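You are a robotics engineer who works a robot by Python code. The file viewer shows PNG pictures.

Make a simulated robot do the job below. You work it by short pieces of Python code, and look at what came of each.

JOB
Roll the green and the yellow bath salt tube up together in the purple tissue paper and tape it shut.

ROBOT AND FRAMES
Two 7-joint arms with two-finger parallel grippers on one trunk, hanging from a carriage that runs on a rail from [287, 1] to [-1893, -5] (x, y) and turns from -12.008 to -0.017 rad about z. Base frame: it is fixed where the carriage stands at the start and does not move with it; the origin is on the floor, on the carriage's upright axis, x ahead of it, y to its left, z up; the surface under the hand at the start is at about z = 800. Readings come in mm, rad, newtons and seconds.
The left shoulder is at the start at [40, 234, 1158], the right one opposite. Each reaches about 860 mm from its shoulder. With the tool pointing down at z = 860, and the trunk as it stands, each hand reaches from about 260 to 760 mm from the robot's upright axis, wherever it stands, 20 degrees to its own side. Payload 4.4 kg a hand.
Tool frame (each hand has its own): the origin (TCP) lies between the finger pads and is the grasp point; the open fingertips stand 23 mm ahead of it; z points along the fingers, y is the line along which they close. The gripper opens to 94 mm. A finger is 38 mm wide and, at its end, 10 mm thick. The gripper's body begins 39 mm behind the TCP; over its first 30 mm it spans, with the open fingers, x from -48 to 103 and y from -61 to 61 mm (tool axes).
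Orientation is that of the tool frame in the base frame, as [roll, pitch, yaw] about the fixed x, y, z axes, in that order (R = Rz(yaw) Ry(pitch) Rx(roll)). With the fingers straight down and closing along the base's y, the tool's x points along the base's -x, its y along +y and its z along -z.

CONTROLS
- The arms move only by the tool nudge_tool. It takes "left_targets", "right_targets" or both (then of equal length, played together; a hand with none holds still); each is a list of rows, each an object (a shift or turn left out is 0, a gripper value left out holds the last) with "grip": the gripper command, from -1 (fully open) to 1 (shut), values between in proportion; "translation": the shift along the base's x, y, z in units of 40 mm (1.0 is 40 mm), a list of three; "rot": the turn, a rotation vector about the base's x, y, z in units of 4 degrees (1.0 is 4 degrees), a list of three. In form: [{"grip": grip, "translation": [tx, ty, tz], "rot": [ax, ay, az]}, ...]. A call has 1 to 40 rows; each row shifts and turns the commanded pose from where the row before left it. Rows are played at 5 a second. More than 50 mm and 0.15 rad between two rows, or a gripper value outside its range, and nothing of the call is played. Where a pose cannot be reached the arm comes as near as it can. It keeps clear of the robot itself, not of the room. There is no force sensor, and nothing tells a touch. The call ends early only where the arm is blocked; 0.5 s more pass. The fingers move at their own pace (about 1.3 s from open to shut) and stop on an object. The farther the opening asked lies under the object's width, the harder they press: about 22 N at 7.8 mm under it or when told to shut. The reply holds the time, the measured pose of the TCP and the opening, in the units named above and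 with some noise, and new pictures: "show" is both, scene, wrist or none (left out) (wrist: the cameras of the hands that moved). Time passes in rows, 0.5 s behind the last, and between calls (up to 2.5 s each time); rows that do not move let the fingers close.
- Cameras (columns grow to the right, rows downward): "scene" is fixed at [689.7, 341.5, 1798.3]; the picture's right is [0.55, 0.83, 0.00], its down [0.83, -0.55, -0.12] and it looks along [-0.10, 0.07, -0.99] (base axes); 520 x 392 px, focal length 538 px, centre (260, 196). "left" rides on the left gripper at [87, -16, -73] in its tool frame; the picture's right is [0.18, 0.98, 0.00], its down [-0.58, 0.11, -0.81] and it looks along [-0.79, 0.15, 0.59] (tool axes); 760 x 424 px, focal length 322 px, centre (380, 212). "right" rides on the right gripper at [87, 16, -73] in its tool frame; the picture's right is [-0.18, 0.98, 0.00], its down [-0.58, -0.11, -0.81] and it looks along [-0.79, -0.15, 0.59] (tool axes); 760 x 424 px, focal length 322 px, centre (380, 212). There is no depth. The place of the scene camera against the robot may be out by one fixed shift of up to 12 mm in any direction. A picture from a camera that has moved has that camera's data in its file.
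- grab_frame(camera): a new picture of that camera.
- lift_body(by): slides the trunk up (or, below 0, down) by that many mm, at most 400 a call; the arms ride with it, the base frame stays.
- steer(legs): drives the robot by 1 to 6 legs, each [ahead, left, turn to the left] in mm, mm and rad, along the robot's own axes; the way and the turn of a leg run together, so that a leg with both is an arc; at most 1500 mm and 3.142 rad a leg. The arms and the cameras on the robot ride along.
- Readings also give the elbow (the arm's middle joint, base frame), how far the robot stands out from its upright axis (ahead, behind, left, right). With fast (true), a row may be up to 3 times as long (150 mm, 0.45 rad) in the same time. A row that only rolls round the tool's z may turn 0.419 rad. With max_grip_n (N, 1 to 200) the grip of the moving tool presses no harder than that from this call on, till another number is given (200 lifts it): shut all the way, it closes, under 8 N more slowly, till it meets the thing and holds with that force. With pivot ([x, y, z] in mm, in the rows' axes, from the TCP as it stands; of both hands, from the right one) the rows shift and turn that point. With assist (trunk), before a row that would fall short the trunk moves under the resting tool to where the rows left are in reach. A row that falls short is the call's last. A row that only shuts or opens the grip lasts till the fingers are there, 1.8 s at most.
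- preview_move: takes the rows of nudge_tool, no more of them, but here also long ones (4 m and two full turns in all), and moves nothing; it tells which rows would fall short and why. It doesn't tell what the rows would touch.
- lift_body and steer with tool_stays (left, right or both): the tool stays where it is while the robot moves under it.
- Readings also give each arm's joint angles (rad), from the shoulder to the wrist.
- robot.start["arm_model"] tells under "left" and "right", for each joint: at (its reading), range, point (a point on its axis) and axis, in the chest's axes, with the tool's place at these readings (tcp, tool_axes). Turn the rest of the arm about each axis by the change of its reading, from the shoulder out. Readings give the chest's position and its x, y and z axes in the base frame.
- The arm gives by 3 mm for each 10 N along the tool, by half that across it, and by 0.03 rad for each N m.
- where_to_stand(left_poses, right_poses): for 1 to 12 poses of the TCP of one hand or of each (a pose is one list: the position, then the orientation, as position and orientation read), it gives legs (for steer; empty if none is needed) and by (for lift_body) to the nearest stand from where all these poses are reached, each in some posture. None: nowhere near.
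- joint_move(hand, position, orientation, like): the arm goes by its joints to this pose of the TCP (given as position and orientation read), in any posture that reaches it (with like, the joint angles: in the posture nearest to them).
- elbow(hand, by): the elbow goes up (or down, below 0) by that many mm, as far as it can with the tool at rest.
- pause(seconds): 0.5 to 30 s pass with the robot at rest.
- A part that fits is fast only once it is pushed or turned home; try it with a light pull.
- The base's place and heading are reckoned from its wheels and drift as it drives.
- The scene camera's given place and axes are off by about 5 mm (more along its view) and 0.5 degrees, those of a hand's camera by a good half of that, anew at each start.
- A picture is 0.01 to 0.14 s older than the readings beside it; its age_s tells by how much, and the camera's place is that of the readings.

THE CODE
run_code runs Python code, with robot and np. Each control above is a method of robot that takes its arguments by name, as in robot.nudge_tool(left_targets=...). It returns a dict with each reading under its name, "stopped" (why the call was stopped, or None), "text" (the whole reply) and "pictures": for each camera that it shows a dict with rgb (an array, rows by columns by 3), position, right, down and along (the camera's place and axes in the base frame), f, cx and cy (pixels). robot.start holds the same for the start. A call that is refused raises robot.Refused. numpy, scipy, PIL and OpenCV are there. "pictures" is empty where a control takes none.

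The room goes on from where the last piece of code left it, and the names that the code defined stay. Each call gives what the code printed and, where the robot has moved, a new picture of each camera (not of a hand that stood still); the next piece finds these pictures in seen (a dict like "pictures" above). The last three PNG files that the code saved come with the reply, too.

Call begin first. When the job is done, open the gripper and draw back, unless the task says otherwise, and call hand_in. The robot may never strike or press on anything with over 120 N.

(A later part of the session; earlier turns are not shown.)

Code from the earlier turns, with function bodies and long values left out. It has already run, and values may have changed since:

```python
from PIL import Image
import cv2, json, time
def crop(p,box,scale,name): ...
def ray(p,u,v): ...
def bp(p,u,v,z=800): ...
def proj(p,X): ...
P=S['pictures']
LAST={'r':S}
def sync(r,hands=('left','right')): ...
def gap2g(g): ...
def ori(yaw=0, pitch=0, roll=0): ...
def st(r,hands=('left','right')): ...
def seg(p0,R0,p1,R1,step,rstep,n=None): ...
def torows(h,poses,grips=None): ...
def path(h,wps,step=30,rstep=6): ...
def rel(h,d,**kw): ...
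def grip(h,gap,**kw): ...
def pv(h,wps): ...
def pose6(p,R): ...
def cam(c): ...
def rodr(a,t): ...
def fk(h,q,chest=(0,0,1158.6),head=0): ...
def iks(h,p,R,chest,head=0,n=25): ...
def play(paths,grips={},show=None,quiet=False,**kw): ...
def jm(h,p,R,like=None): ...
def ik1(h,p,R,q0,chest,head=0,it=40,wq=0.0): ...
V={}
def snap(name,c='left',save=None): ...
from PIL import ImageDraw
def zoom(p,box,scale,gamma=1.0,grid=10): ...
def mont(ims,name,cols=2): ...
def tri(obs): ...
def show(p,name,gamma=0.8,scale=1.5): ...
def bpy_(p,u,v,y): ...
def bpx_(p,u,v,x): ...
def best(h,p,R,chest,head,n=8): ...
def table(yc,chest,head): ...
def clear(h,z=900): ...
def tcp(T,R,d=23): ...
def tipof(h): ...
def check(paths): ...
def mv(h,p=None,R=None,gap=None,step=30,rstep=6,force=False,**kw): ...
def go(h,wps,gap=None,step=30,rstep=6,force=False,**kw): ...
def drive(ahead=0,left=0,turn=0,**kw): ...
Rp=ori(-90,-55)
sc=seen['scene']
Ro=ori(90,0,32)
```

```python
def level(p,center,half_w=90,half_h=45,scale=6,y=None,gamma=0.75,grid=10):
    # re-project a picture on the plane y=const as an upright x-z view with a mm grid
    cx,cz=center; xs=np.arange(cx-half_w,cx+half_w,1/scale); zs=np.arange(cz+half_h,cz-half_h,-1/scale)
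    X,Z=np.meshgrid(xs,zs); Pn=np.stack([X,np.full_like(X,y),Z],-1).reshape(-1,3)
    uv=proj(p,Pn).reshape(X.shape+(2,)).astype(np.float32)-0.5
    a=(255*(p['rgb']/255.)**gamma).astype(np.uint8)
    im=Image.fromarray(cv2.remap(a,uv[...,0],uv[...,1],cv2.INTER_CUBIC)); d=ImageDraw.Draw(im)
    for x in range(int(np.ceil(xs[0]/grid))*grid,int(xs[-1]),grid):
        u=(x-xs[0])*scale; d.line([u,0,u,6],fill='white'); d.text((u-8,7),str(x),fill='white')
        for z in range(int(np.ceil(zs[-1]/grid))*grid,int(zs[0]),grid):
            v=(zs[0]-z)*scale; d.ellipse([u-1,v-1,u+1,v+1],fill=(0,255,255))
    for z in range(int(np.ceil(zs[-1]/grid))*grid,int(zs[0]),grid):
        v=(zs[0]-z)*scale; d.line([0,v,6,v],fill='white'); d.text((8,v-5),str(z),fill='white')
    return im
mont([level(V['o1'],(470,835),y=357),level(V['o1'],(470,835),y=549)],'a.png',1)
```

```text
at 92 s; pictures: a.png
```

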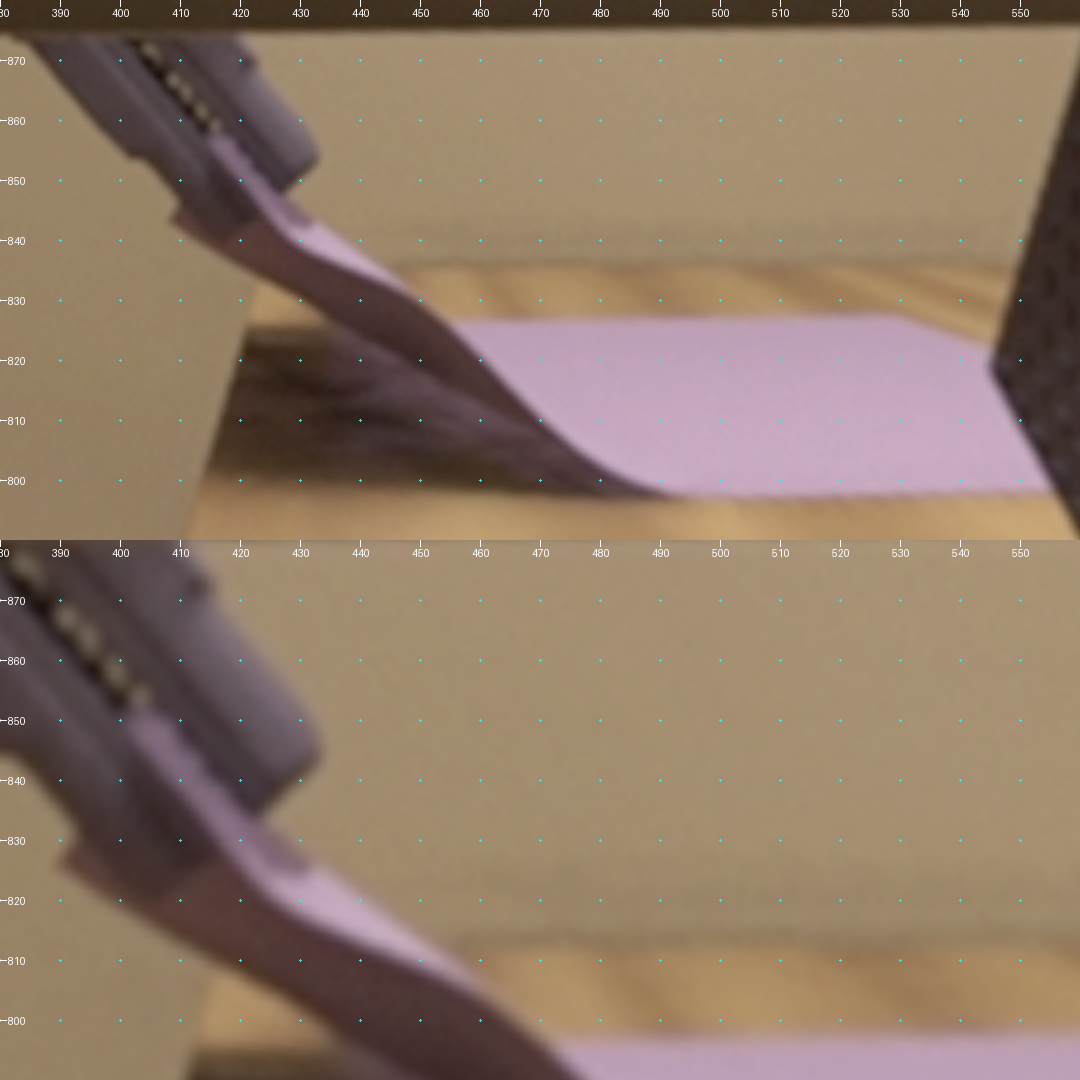

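```python
mv('left',tcp([404,385,806],Rp),Rp,step=6,rstep=3)
grip('left',45)
mv('left',tcp([404,385,806],Rp,60),step=10,quiet=True)
mv('left',[380,420,900],ori(-90,-30),quiet=True)
mv('left',[520,450,900],ori(-90,0))
snap('o2','right'); show(V['o2'],'a.png')
```

```text
left [386.2 385.2 819.1] err [ 1.   0.2 -0.1] rerr [ 0.1 -0.2  0.1] gap 2.2 q [ 1.02  1.33 -1.76  2.11 -0.18 -0.79  0.17] elb [  70.  590. 1090.]
left [386.1 385.2 819. ] err [ 0.9  0.2 -0.2] rerr [ 0.2 -0.1  0.2] gap 45.5 q [ 1.02  1.33 -1.76  2.11 -0.18 -0.79  0.17] elb [  70.  590. 1090.]
left [521.4 449.6 898.2] err [ 1.4 -0.4 -1.8] rerr [-0.   0.1  0.2] gap 45.5 q [ 1.47  0.96 -1.68  1.28  1.57 -1.37 -1.24] elb [ 213.  522. 1127.]
at 100 s; pictures: scene, left, a.png
```

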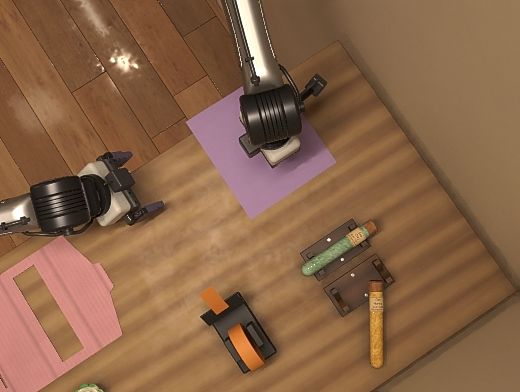

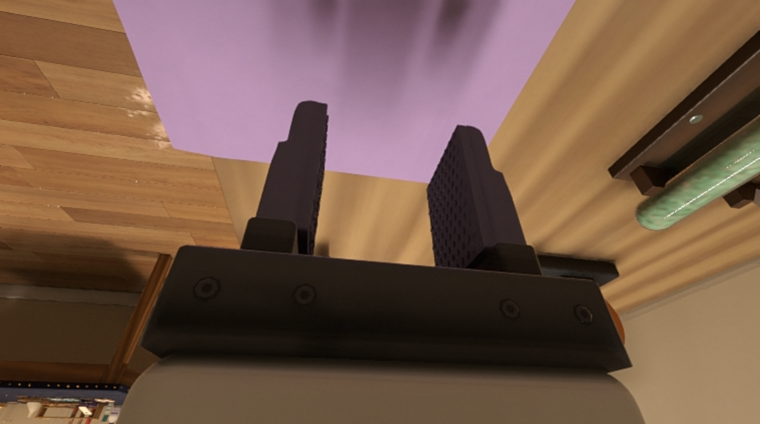

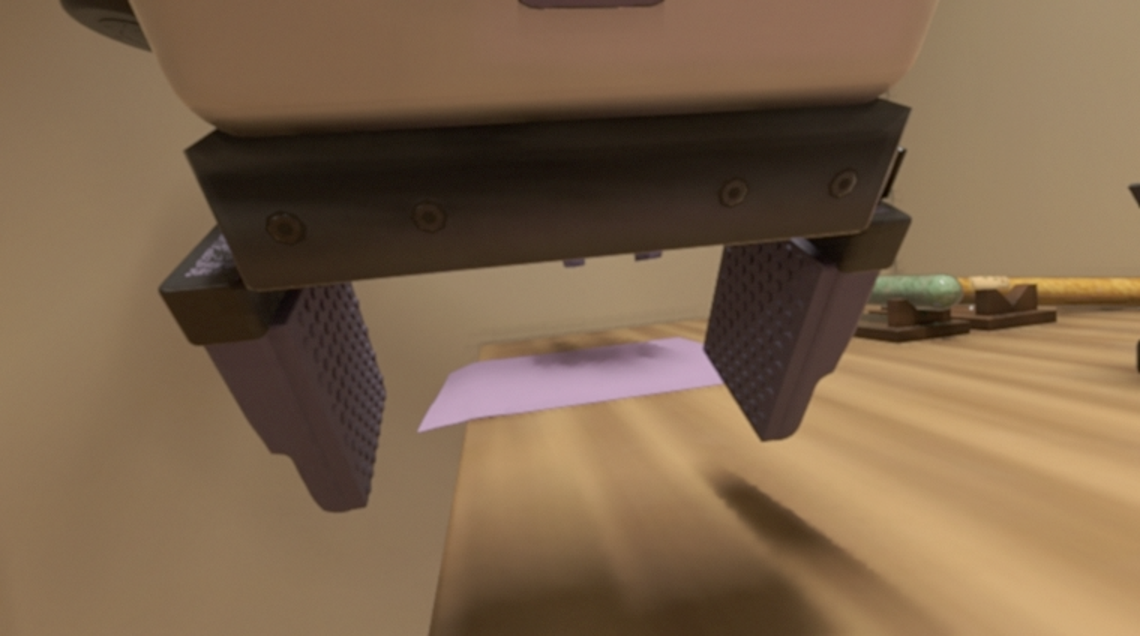

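```python
SOFF=np.array([-10.5,-16.5,0])
def pmask(p):
    a=p['rgb'].astype(int); return ((a[...,2]-a[...,1]>14)&(a[...,0]-a[...,1]>18)&(a[...,2]>95)&(a[...,0]-a[...,2]<38)).astype(np.uint8)
def paper_sc(p=None):
    p=p or cam('scene'); m=pmask(p); n,l,s_,c=cv2.connectedComponentsWithStats(m); k=1+np.argmax(s_[1:,4])
    v,u=np.nonzero(l==k); W=np.array([bp(p,a+.5,b+.5,801) for a,b in zip(u[::1],v[::1])])+SOFF
    rc=cv2.minAreaRect(W[:,:2].astype(np.float32)); B=cv2.boxPoints(rc); print('paper',np.round(rc[0],1),np.round(rc[1],1),round(rc[2],1),B.round(0).tolist()); return rc
paper_sc(P['scene'])
mv('right',[430,120,920],Ro,quiet=True)
mv('left',[400,400,920],ori(-45,0),quiet=True)
mv('left',[330,330,960],ori(0,0),quiet=True)
paper_sc()
r=drive(100)
for R_ in (ori(0,0,50),ori(90,0,40),ori(180,0,50)):
  for x in (480,560):
    o=iks('right',tcp([x,265,828],R_),R_,(30,0,1155),n=14)
    print(x,[(round(a[0],2),a[1].round(2).tolist()) for a in o[:2]])
```

```text
paper [551.4 451.1] [189.8 220.3] 89.9 [[441.0, 356.0], [661.0, 356.0], [662.0, 546.0], [441.0, 546.0]]
paper [495.9 448.5] [218.9 190.1] 0.2 [[386.0, 543.0], [387.0, 353.0], [606.0, 354.0], [605.0, 544.0]]
[31.9, -1.9, -0.002] None [559.0, 94.0, 650.0, 341.0]
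left [428.8 332.1 959. ] err [0. 0. 0.] rerr [0. 0. 0.] gap 45.5 q [ 1.47  1.25 -1.59  2.21  1.48 -1.5   0.96] elb [ 219.  578. 1143.]
right [529.3 119.8 920.9] err [0. 0. 0.] rerr [0. 0. 0.] gap 94.0 q [ 1.28  0.2  -1.48  1.57  1.41 -1.06 -0.25] elb [ 431. -276. 1056.]
480 [(np.float64(0.37), [1.14, -0.03, -1.62, 1.37, -1.8, 0.59, -1.81]), (np.float64(0.37), [1.04, -0.03, -1.49, 1.37, -1.89, 0.7, -1.86])]
560 [(np.float64(0.28), [1.16, -0.12, -1.55, 1.02, -1.44, 0.65, -2.26]), (np.float64(0.27), [1.27, -0.13, -1.76, 1.02, -1.18, 0.53, -2.32])]
480 [(np.float64(0.32), [1.16, -0.09, -1.58, 1.34, 1.28, -0.81, -0.18]), (np.float64(0.18), [0.71, -0.22, -0.97, 1.34, -2.33, 1.27, 2.65])]
560 [(np.float64(0.22), [1.27, -0.18, -1.69, 0.98, 1.72, -0.73, -0.57]), (np.float64(0.21), [1.34, -0.19, -1.81, 0.98, -1.28, 0.66, 2.55])]
480 [(np.float64(0.37), [1.12, -0.03, -1.6, 1.37, 1.32, -0.61, -1.82]), (np.float64(0.32), [0.82, -0.08, -1.19, 1.37, 1.07, -0.94, -2.0])]
560 [(np.float64(0.28), [1.19, -0.12, -1.61, 1.02, 1.76, -0.62, -2.27]), (np.float64(0.27), [1.31, -0.14, -1.83, 1.02, -1.06, 0.49, 0.78])]
at 107 s; pictures: scene, right, left
```

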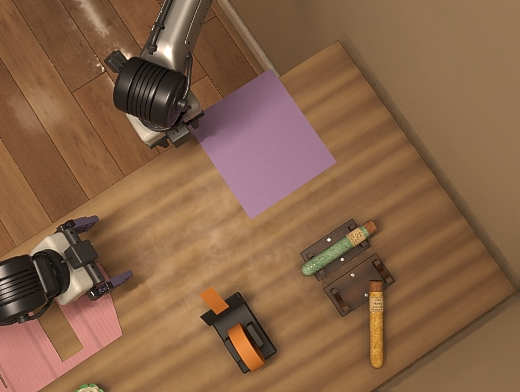

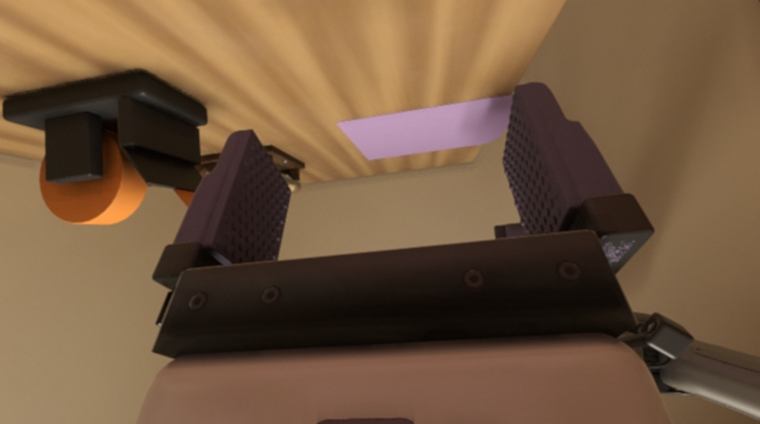

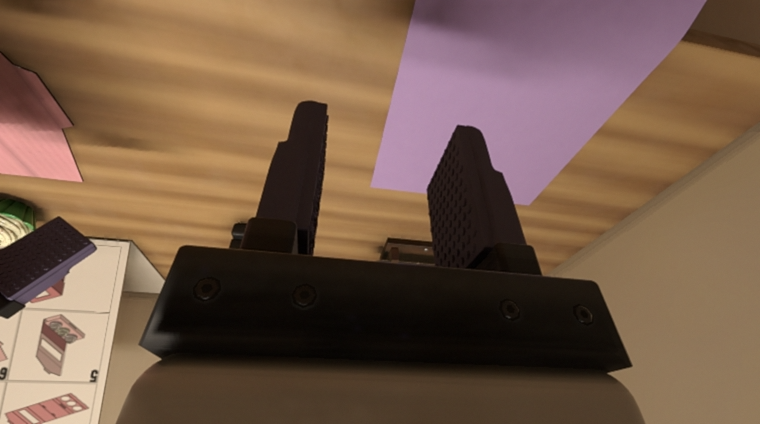

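```python
mv('left',[505,425,880],ori(0,0),gap=94,quiet=True)
mv('left',[505,425,831],step=15,quiet=True)
mv('left',[505,425,823.0],step=3)
mv('left',[535,415,823.0],step=5)
mv('left',[535,302,823.0],step=6)
clear('left',880)
mv('left',[420,470,930],ori(-45,0),quiet=True)
paper_sc()
```

```text
left [506.9 426.5 824.5] err [1.9 1.5 1.5] rerr [ 0.  -0.1  0.1] gap 94.2 q [ 1.26  1.17 -1.67  1.72  1.38 -1.21  0.59] elb [ 239.  573. 1105.]
left [535.6 415.  824.7] err [0.6 0.  1.7] rerr [0.  0.  0.1] gap 94.2 q [ 1.26  1.09 -1.65  1.62  1.4  -1.23  0.56] elb [ 261.  553. 1099.]
left [535.8 304.  824.6] err [0.8 2.  1.6] rerr [ 0.  -0.1  0.2] gap 94.2 q [ 1.29  0.93 -1.67  1.74  1.34 -1.28  0.86] elb [ 308.  517. 1084.]
paper [523.8 324.7] [220.5 189.9] 0.2 [[413.0, 419.0], [414.0, 229.0], [634.0, 230.0], [634.0, 420.0]]
at 119 s; pictures: scene, left
```

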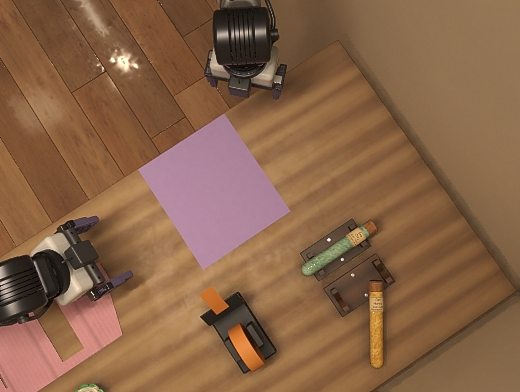

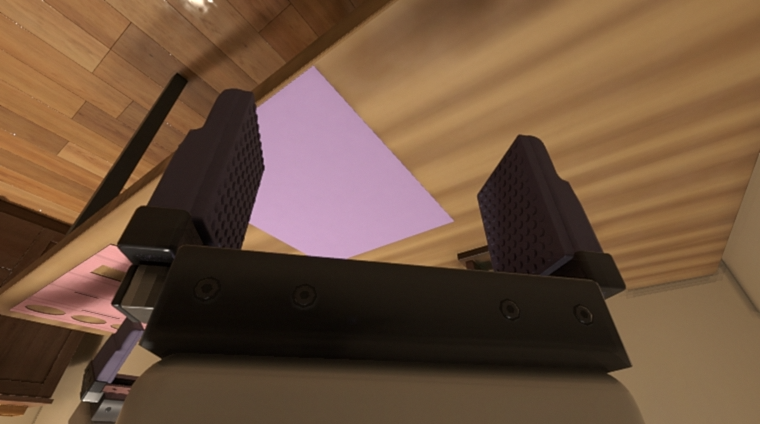

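```python
mv('right',[570,190,850],ori(90,0,30),step=20)
Rv=ori(-90,0)
mv('left',[560,340,900],Rv,gap=36,quiet=True)
mv('left',[606,328,870],quiet=True)
mv('left',[606,328,831],step=12,quiet=True)
mv('left',[606,328,823.5],step=3)
ims=[level(snap('b0','right'),(600,825),60,30,7,y=310)]
for g in (26,14):
    grip('left',g); ims.append(level(snap('b','right'),(600,825),60,30,7,y=310))
mont(ims,'a.png',1)
```

```text
right [571.3 189.9 849.6] err [ 1.3 -0.1 -0.4] rerr [ 0.3 -0.2  0.2] gap 94.0 q [ 1.19 -0.06 -1.49  1.1   1.42 -1.01 -0.48] elb [ 421. -175. 1027.]
left [608.  329.4 825.1] err [2.  1.4 1.6] rerr [0.1 0.  0. ] gap 35.9 q [ 1.31  0.82 -1.67  1.42  1.43 -1.26 -0.94] elb [ 342.  486. 1092.]
left [607.8 329.5 825.1] err [1.8 1.5 1.6] rerr [ 0.1 -0.1  0. ] gap 25.9 q [ 1.31  0.82 -1.67  1.42  1.43 -1.26 -0.94] elb [ 339.  486. 1090.]
left [608.1 329.3 825.1] err [2.1 1.3 1.6] rerr [0.2 0.1 0.1] gap 12.0 q [ 1.31  0.82 -1.67  1.42  1.43 -1.26 -0.94] elb [ 340.  488. 1094.]
at 128 s; pictures: scene, right, left, a.png
```

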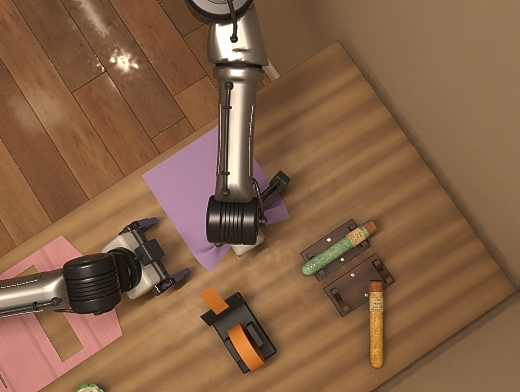

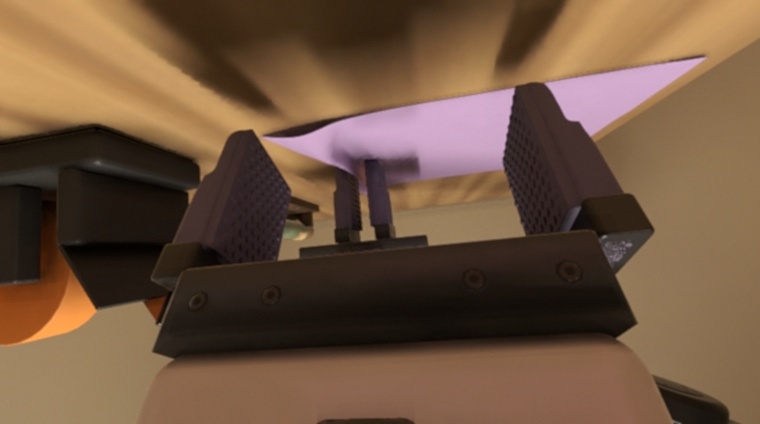

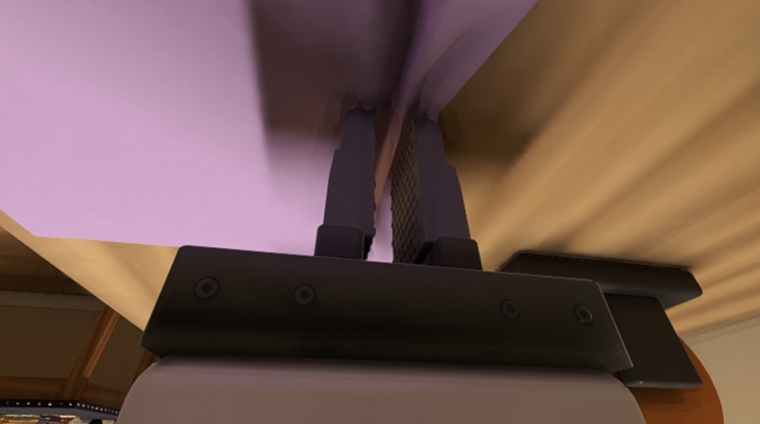

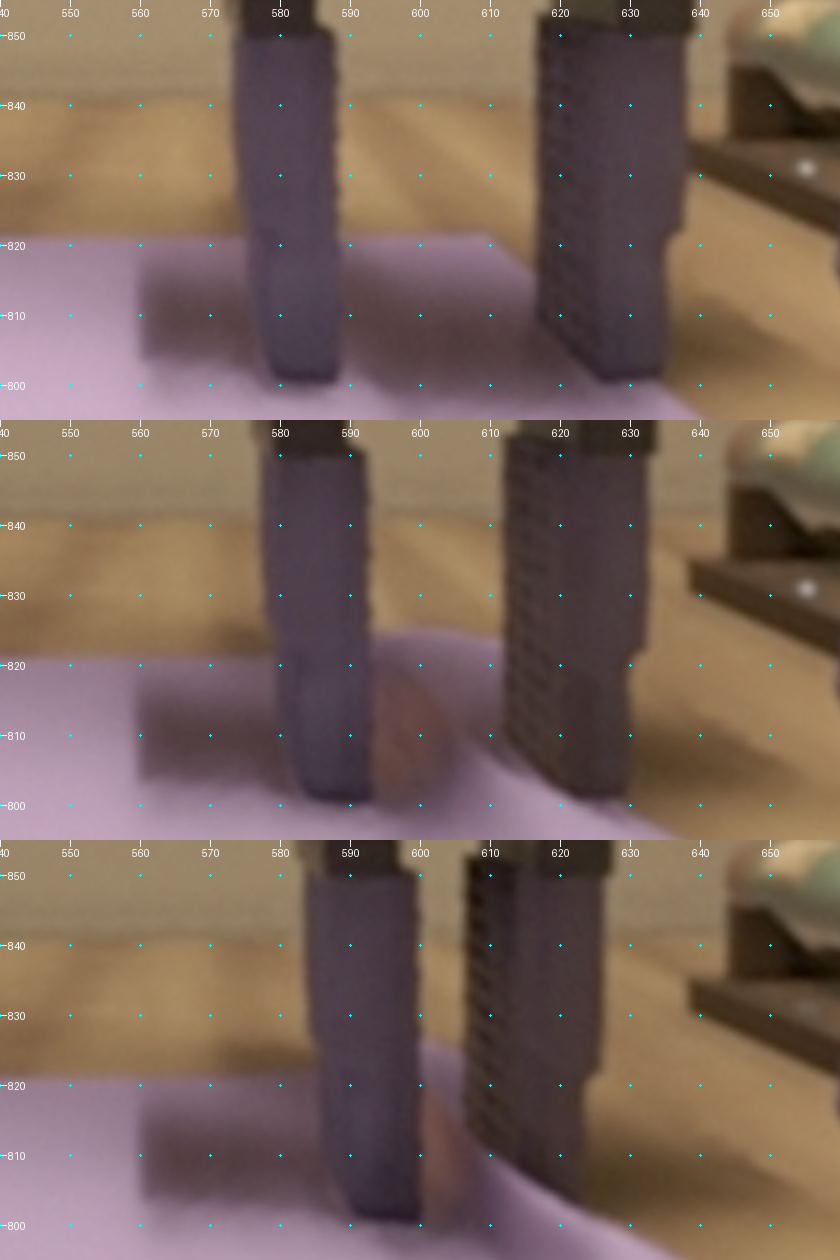

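```python
grip('left',0,max_grip_n=6)
ims=[level(snap('b','right'),(590,835),80,40,6,y=229)]
mv('left',[590,328,865],step=6)
ims.append(level(snap('b','right'),(590,835),80,40,6,y=229))
mont(ims,'a.png',1)
show(cam('left'),'b.png')
```

```text
left [608.2 329.3 825.1] err [2.2 1.3 1.6] rerr [ 0.2 -0.1  0.3] gap 3.2 q [ 1.31  0.82 -1.67  1.42  1.43 -1.26 -0.93] elb [ 340.  488. 1094.]
left [590.7 329.6 863.8] err [ 0.7  1.6 -1.2] rerr [ 0.2 -0.1  0.1] gap 2.8 q [ 1.36  0.88 -1.65  1.55  1.44 -1.33 -0.88] elb [ 327.  505. 1108.]
at 131 s; pictures: scene, left, a.png, b.png
```

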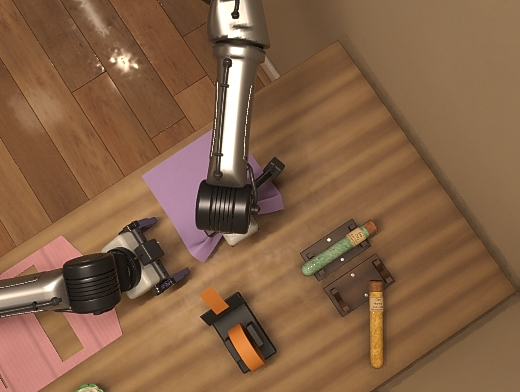

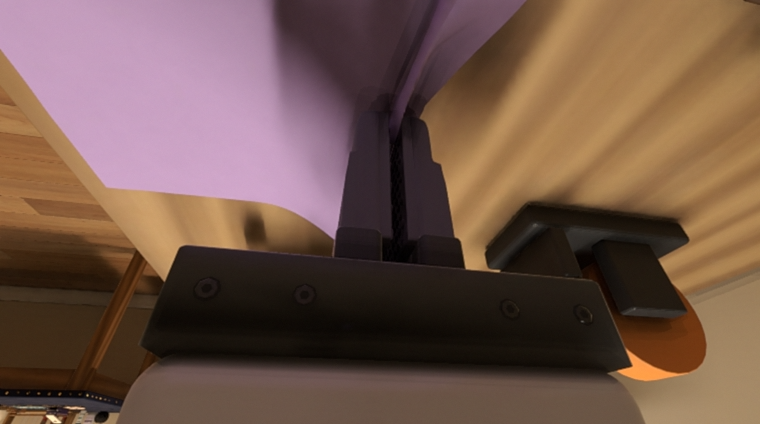

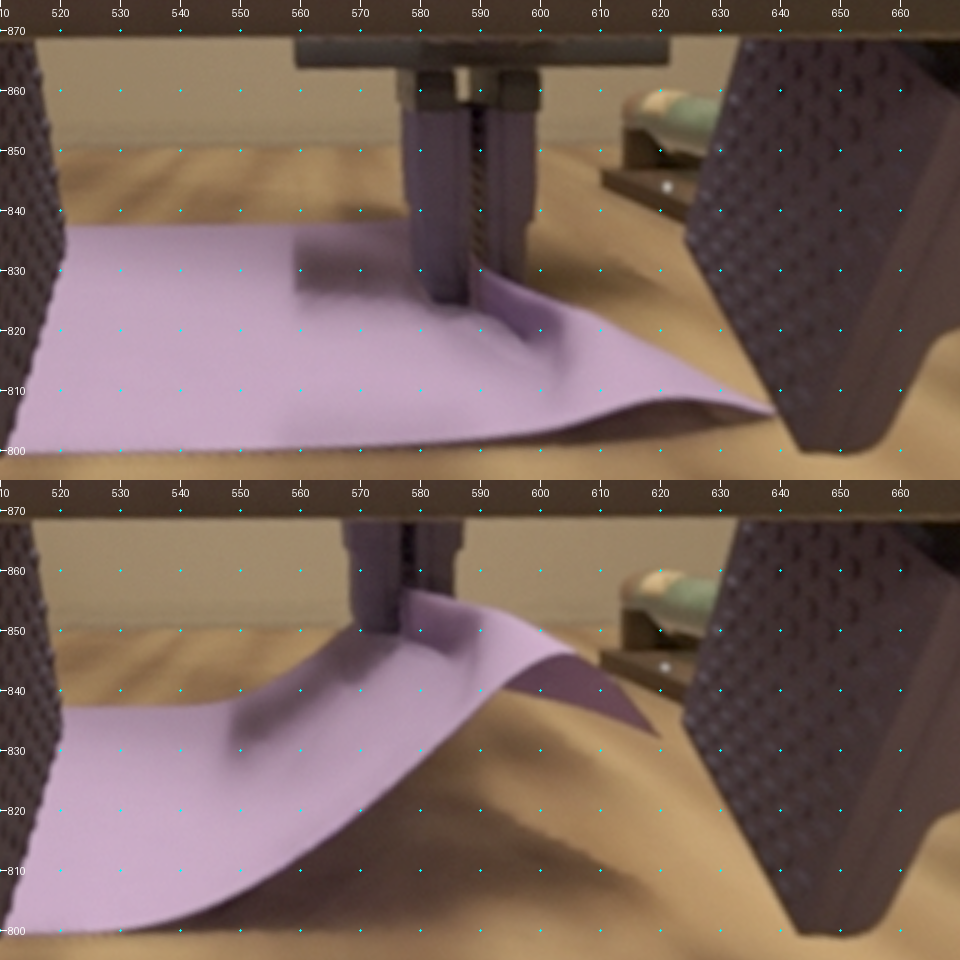

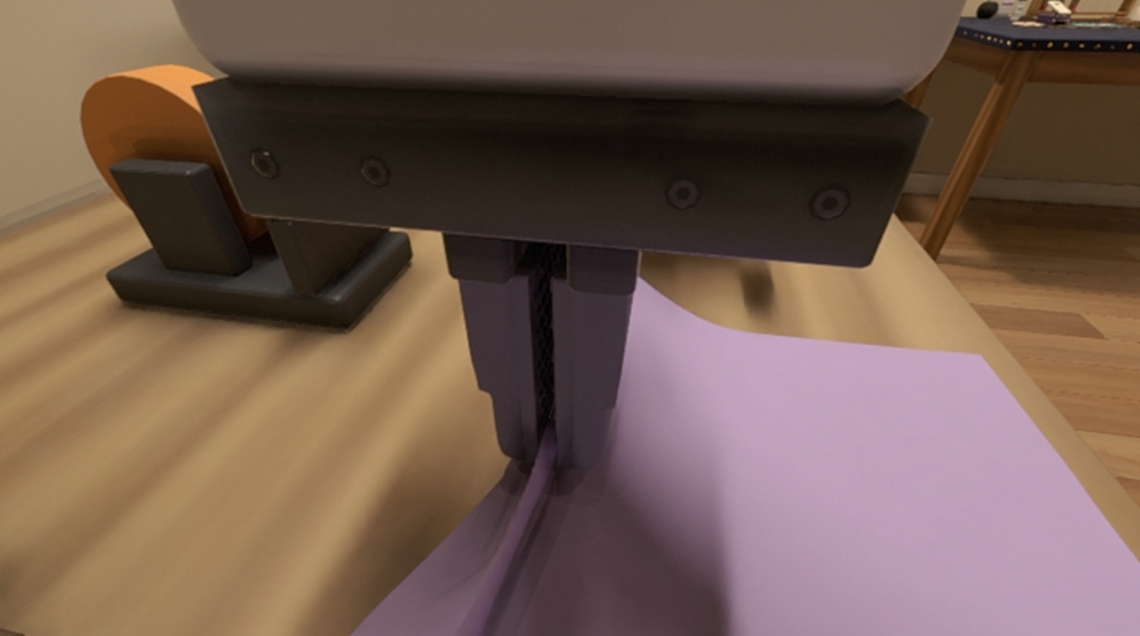

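```python
mv('left',[603,328,828],step=6)
grip('left',36)
mv('left',[590,345,900],step=12)
mont([level(snap('b','right'),(590,825),80,30,6,y=229),zoom(cam('scene'),(120,100,320,290),4)],'a.png',1)
```

```text
left [603.5 330.3 827.1] err [ 0.5  2.3 -0.9] rerr [ 0.2 -0.1  0.1] gap 2.8 q [ 1.32  0.83 -1.68  1.44  1.43 -1.26 -0.92] elb [ 339.  492. 1090.]
left [603.5 330.2 827.1] err [ 0.5  2.2 -0.9] rerr [ 0.2 -0.1  0.1] gap 35.7 q [ 1.32  0.83 -1.68  1.44  1.43 -1.26 -0.92] elb [ 339.  492. 1090.]
left [589.5 347.1 898.2] err [-0.5  2.1 -1.8] rerr [ 0.2 -0.1  0.1] gap 35.7 q [ 1.41  0.92 -1.62  1.57  1.47 -1.39 -0.92] elb [ 317.  515. 1125.]
at 136 s; pictures: scene, left, a.png
```

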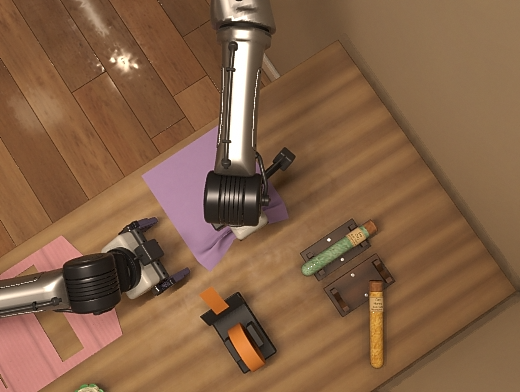

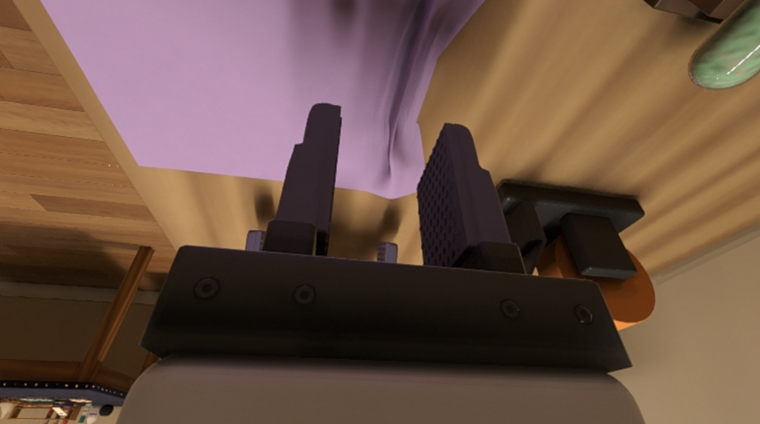

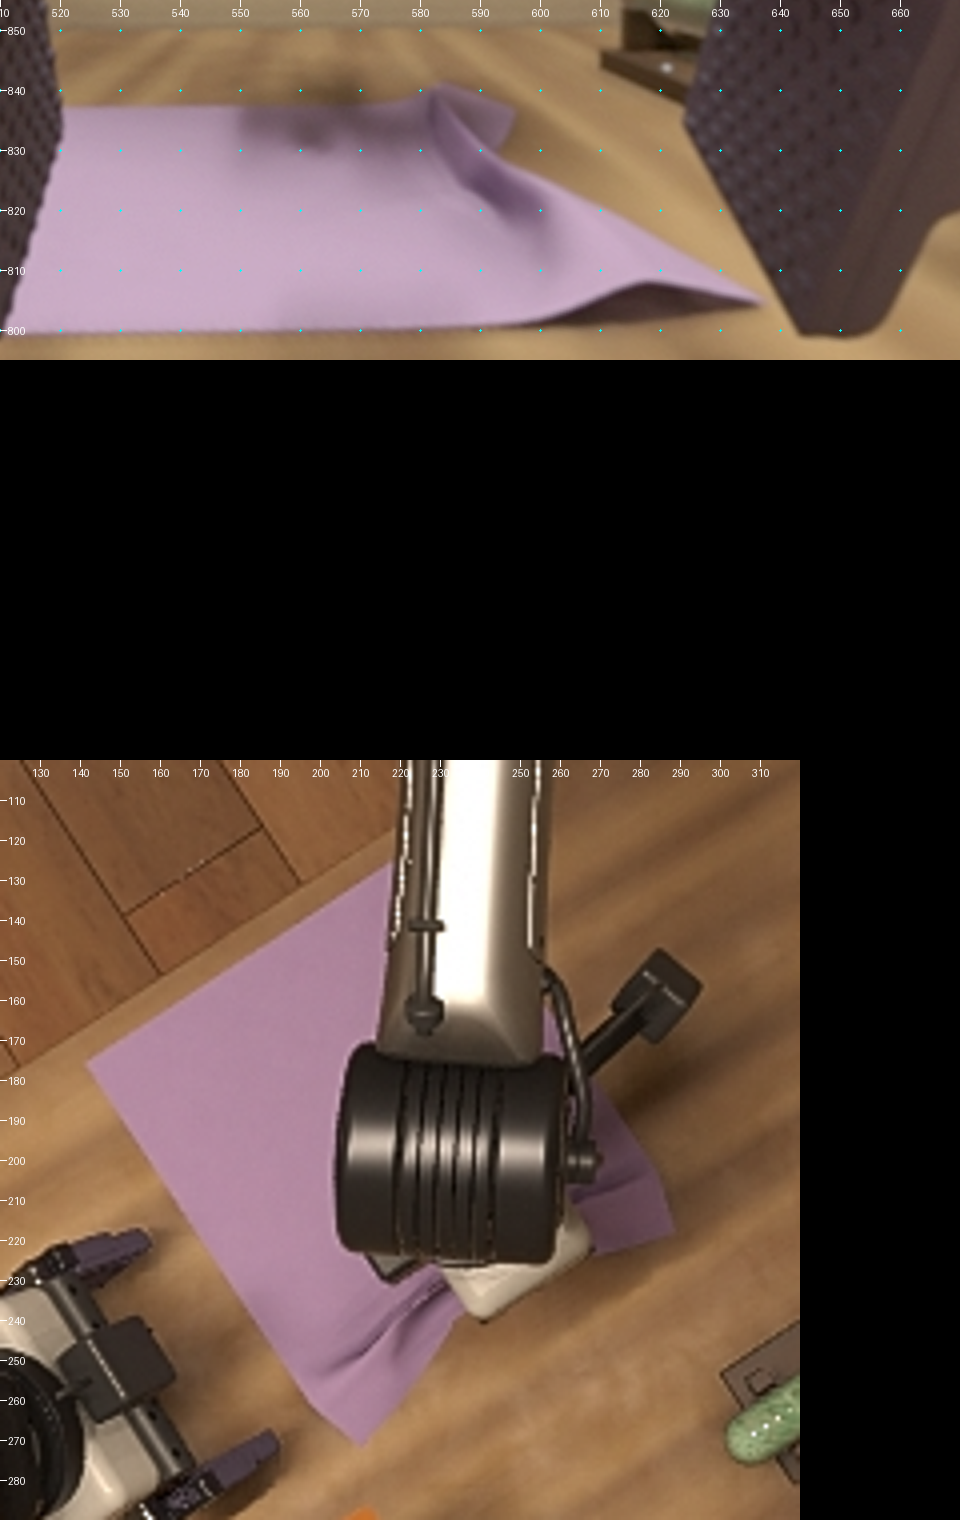

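```python
mv('left',[610,385,850],ori(-90,0),gap=60,step=15)
show(snap('rid1'),'a.png',0.6)
mv('left',[560,330,850],ori(0,0),gap=94,step=15)
show(snap('rid2'),'b.png',0.6)
mv('left',[450,450,930],ori(0,0),quiet=True)
zoom(cam('scene'),(120,100,320,290),5).save('c.png')
```

```text
left [611.8 387.3 848.3] err [ 1.8  2.3 -1.7] rerr [ 0.1  0.1 -0. ] gap 59.7 q [ 1.33  0.9  -1.62  1.37  1.47 -1.3  -1.08] elb [ 321.  508. 1100.]
left [561.2 331.8 848.4] err [ 1.2  1.8 -1.6] rerr [-0.1 -0.1  0.1] gap 93.6 q [ 1.27  0.94 -1.58  1.65  1.37 -1.34  0.74] elb [ 306.  517. 1094.]
at 143 s; pictures: scene, left, a.png, b.png, c.png
```

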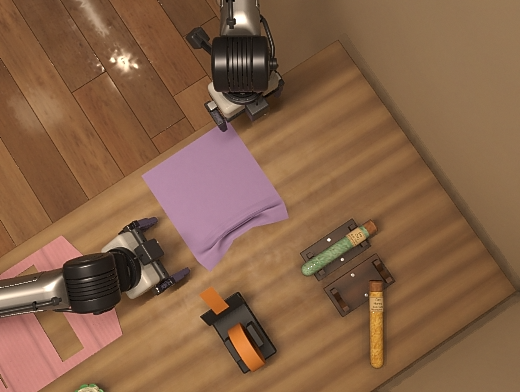

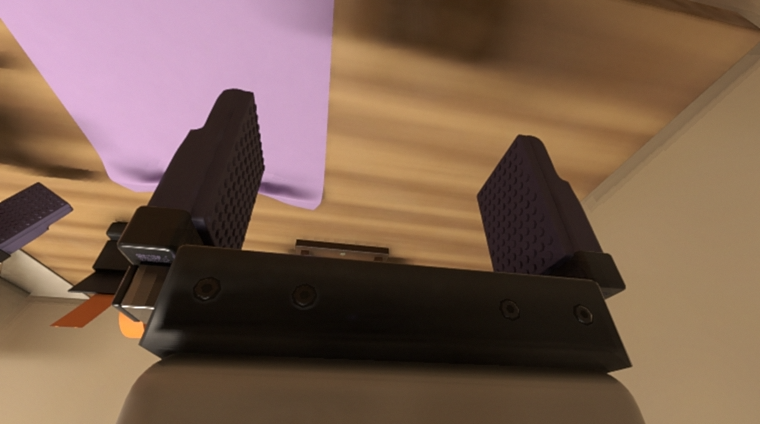

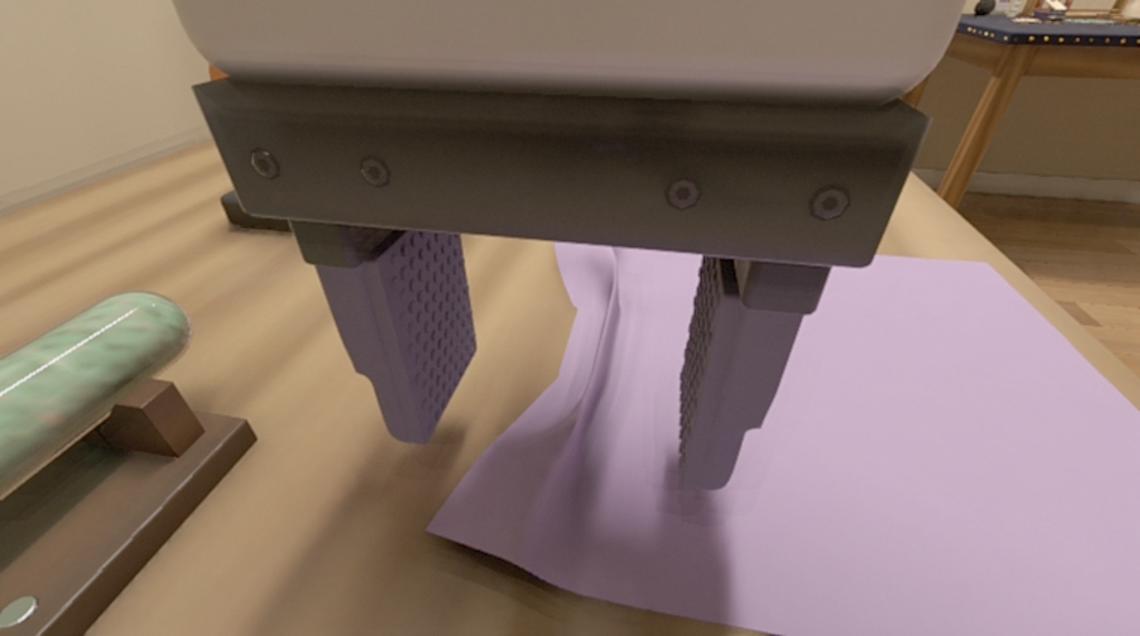

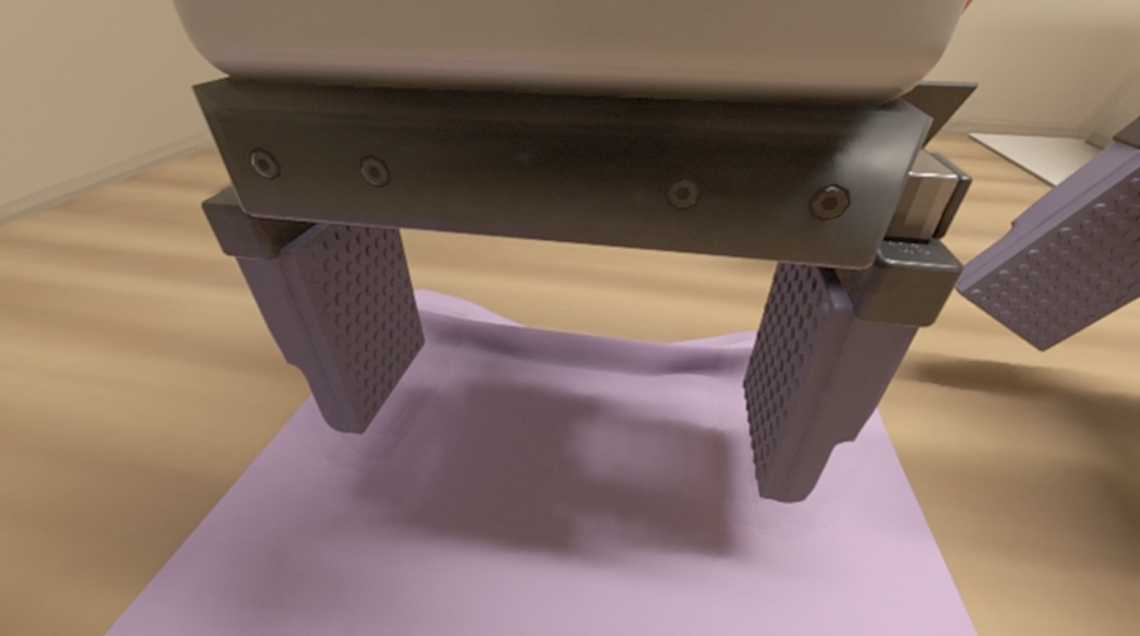

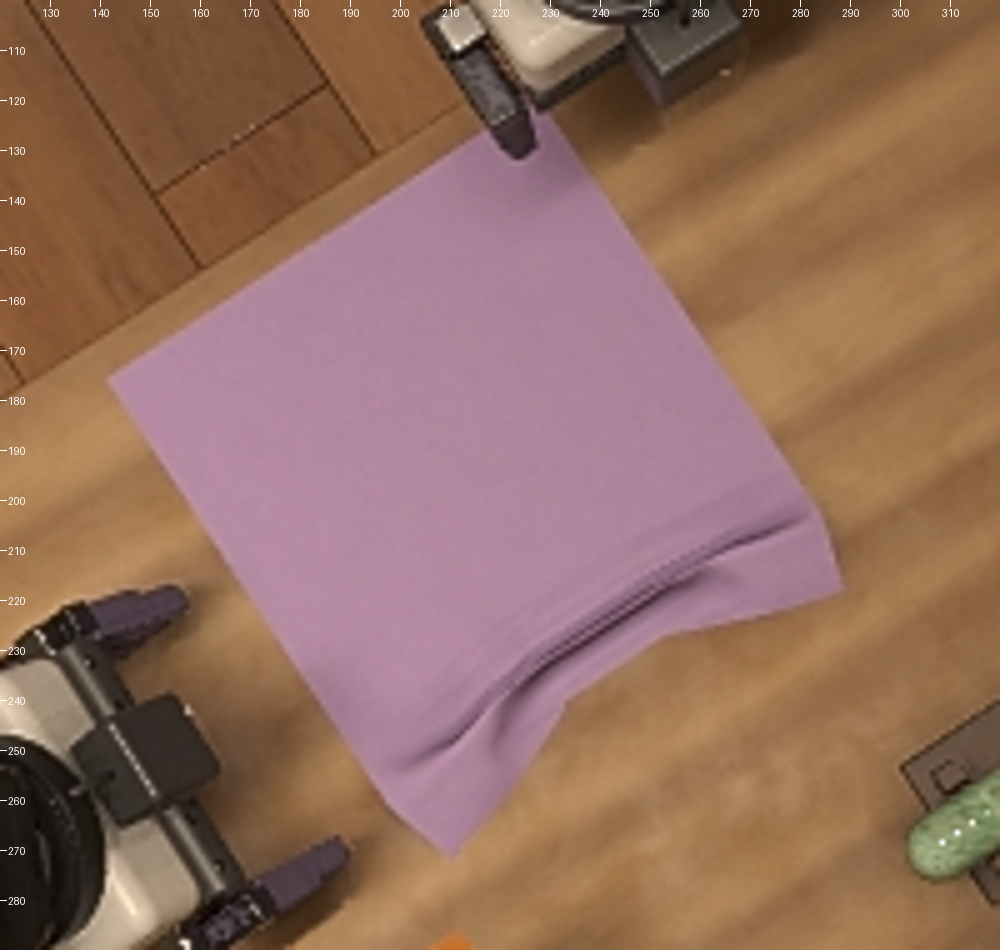

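```python
sc=cam('scene')
print(bp(sc,240,223,810)+SOFF,bp(sc,243,233.5,801)+SOFF,bp(sc,210,271,803)+SOFF,bp(sc,289,218,803)+SOFF)
mv('left',[605,327,880],Rv,gap=14,quiet=True)
mv('left',[604,326,842],step=10)
show(snap('rid1'),'a.png',0.6)
level(snap('b','right'),(600,825),60,30,7,y=308).save('b.png')
```

```text
[602.58256792 331.75700054 810.        ] [621.20212242 325.7661589  801.        ] [645.20616594 237.71991235 803.        ] [644.46508884 412.52902355 803.        ]
left [605.7 327.3 841.4] err [ 1.7  1.3 -0.6] rerr [-0.1  0.1 -0.2] gap 24.0 q [ 1.3   0.83 -1.6   1.46  1.41 -1.32 -0.93] elb [ 336.  491. 1090.]
at 148 s; pictures: scene, left, a.png, b.png
```

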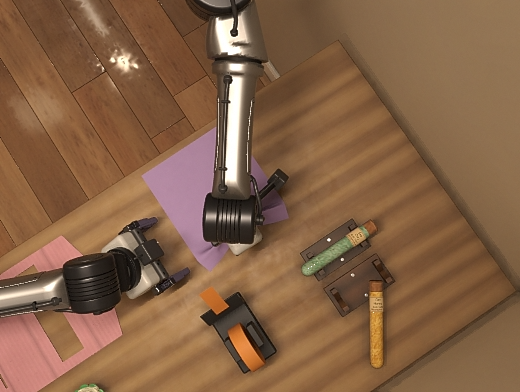

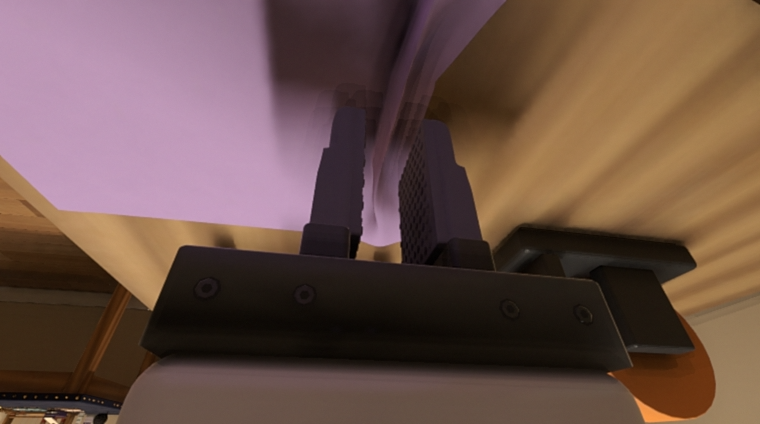

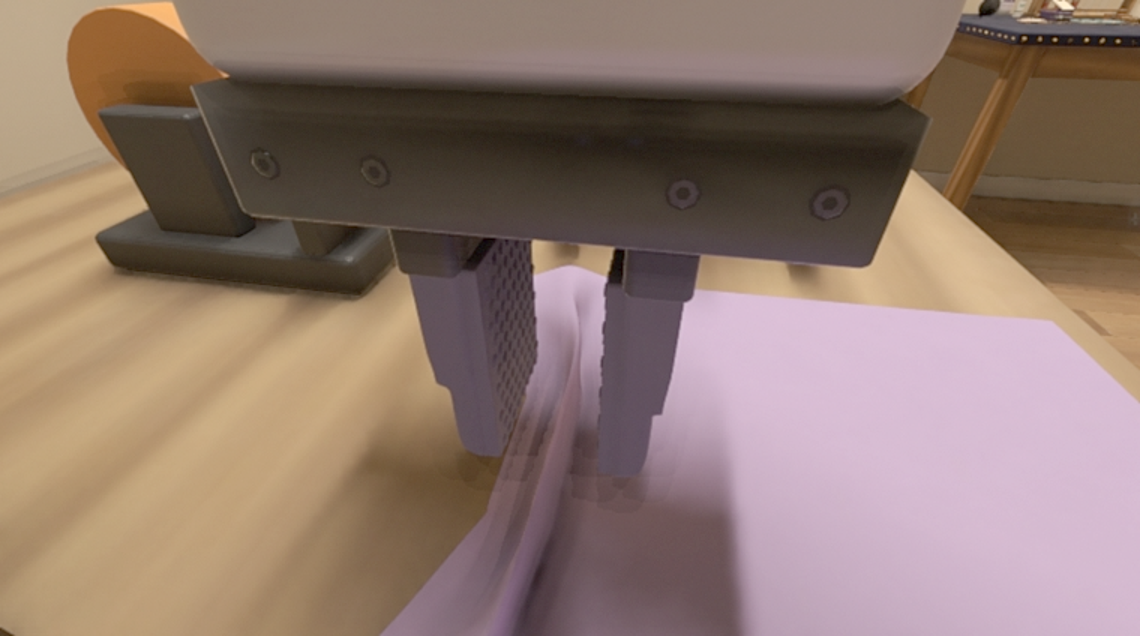

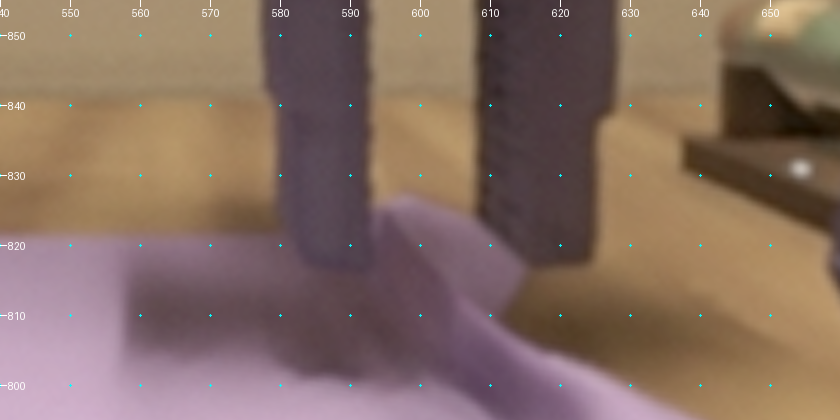

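```python
grip('left',13,max_grip_n=15)
mv('left',[602,326,823],step=4)
ims=[level(snap('b','right'),(600,825),60,30,7,y=308)]
for g in (24,36,46):
    grip('left',g); ims.append(level(snap('b','right'),(600,825),60,30,7,y=308))
mv('left',[600,335,870],step=10)
ims.append(level(snap('b','right'),(600,825),60,30,7,y=308))
mv('left',[450,450,930],ori(0,0),quiet=True)
mont(ims,'a.png',2)
zoom(cam('scene'),(120,100,320,290),5).save('c.png')
```

```text
left [605.9 327.1 841.3] err [ 1.9  1.1 -0.7] rerr [-0.1  0.1 -0.2] gap 12.8 q [ 1.3   0.83 -1.6   1.45  1.41 -1.32 -0.93] elb [ 336.  491. 1090.]
left [603.1 326.3 823.9] err [1.1 0.3 0.9] rerr [-0.1  0.1 -0.2] gap 12.9 q [ 1.27  0.82 -1.61  1.44  1.4  -1.29 -0.93] elb [ 336.  487. 1083.]
left [603.2 326.7 823.9] err [1.2 0.7 0.9] rerr [-0.2 -0.  -0.2] gap 23.5 q [ 1.27  0.83 -1.61  1.44  1.4  -1.29 -0.93] elb [ 335.  489. 1081.]
left [604.5 327.2 824.4] err [2.5 1.2 1.4] rerr [-0.2 -0.1 -0.2] gap 35.7 q [ 1.27  0.83 -1.61  1.44  1.4  -1.29 -0.93] elb [ 335.  489. 1081.]
left [602.5 326.9 825. ] err [0.5 0.9 2. ] rerr [ 0.1  0.1 -0.2] gap 45.6 q [ 1.27  0.82 -1.61  1.44  1.4  -1.29 -0.93] elb [ 338.  488. 1082.]
left [601.5 335.6 869.7] err [ 1.5  0.6 -0.3] rerr [ 0.1  0.3 -0.2] gap 46.6 q [ 1.33  0.87 -1.57  1.5   1.43 -1.38 -0.93] elb [ 329.  502. 1103.]
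at 157 s; pictures: scene, left, a.png, c.png
```

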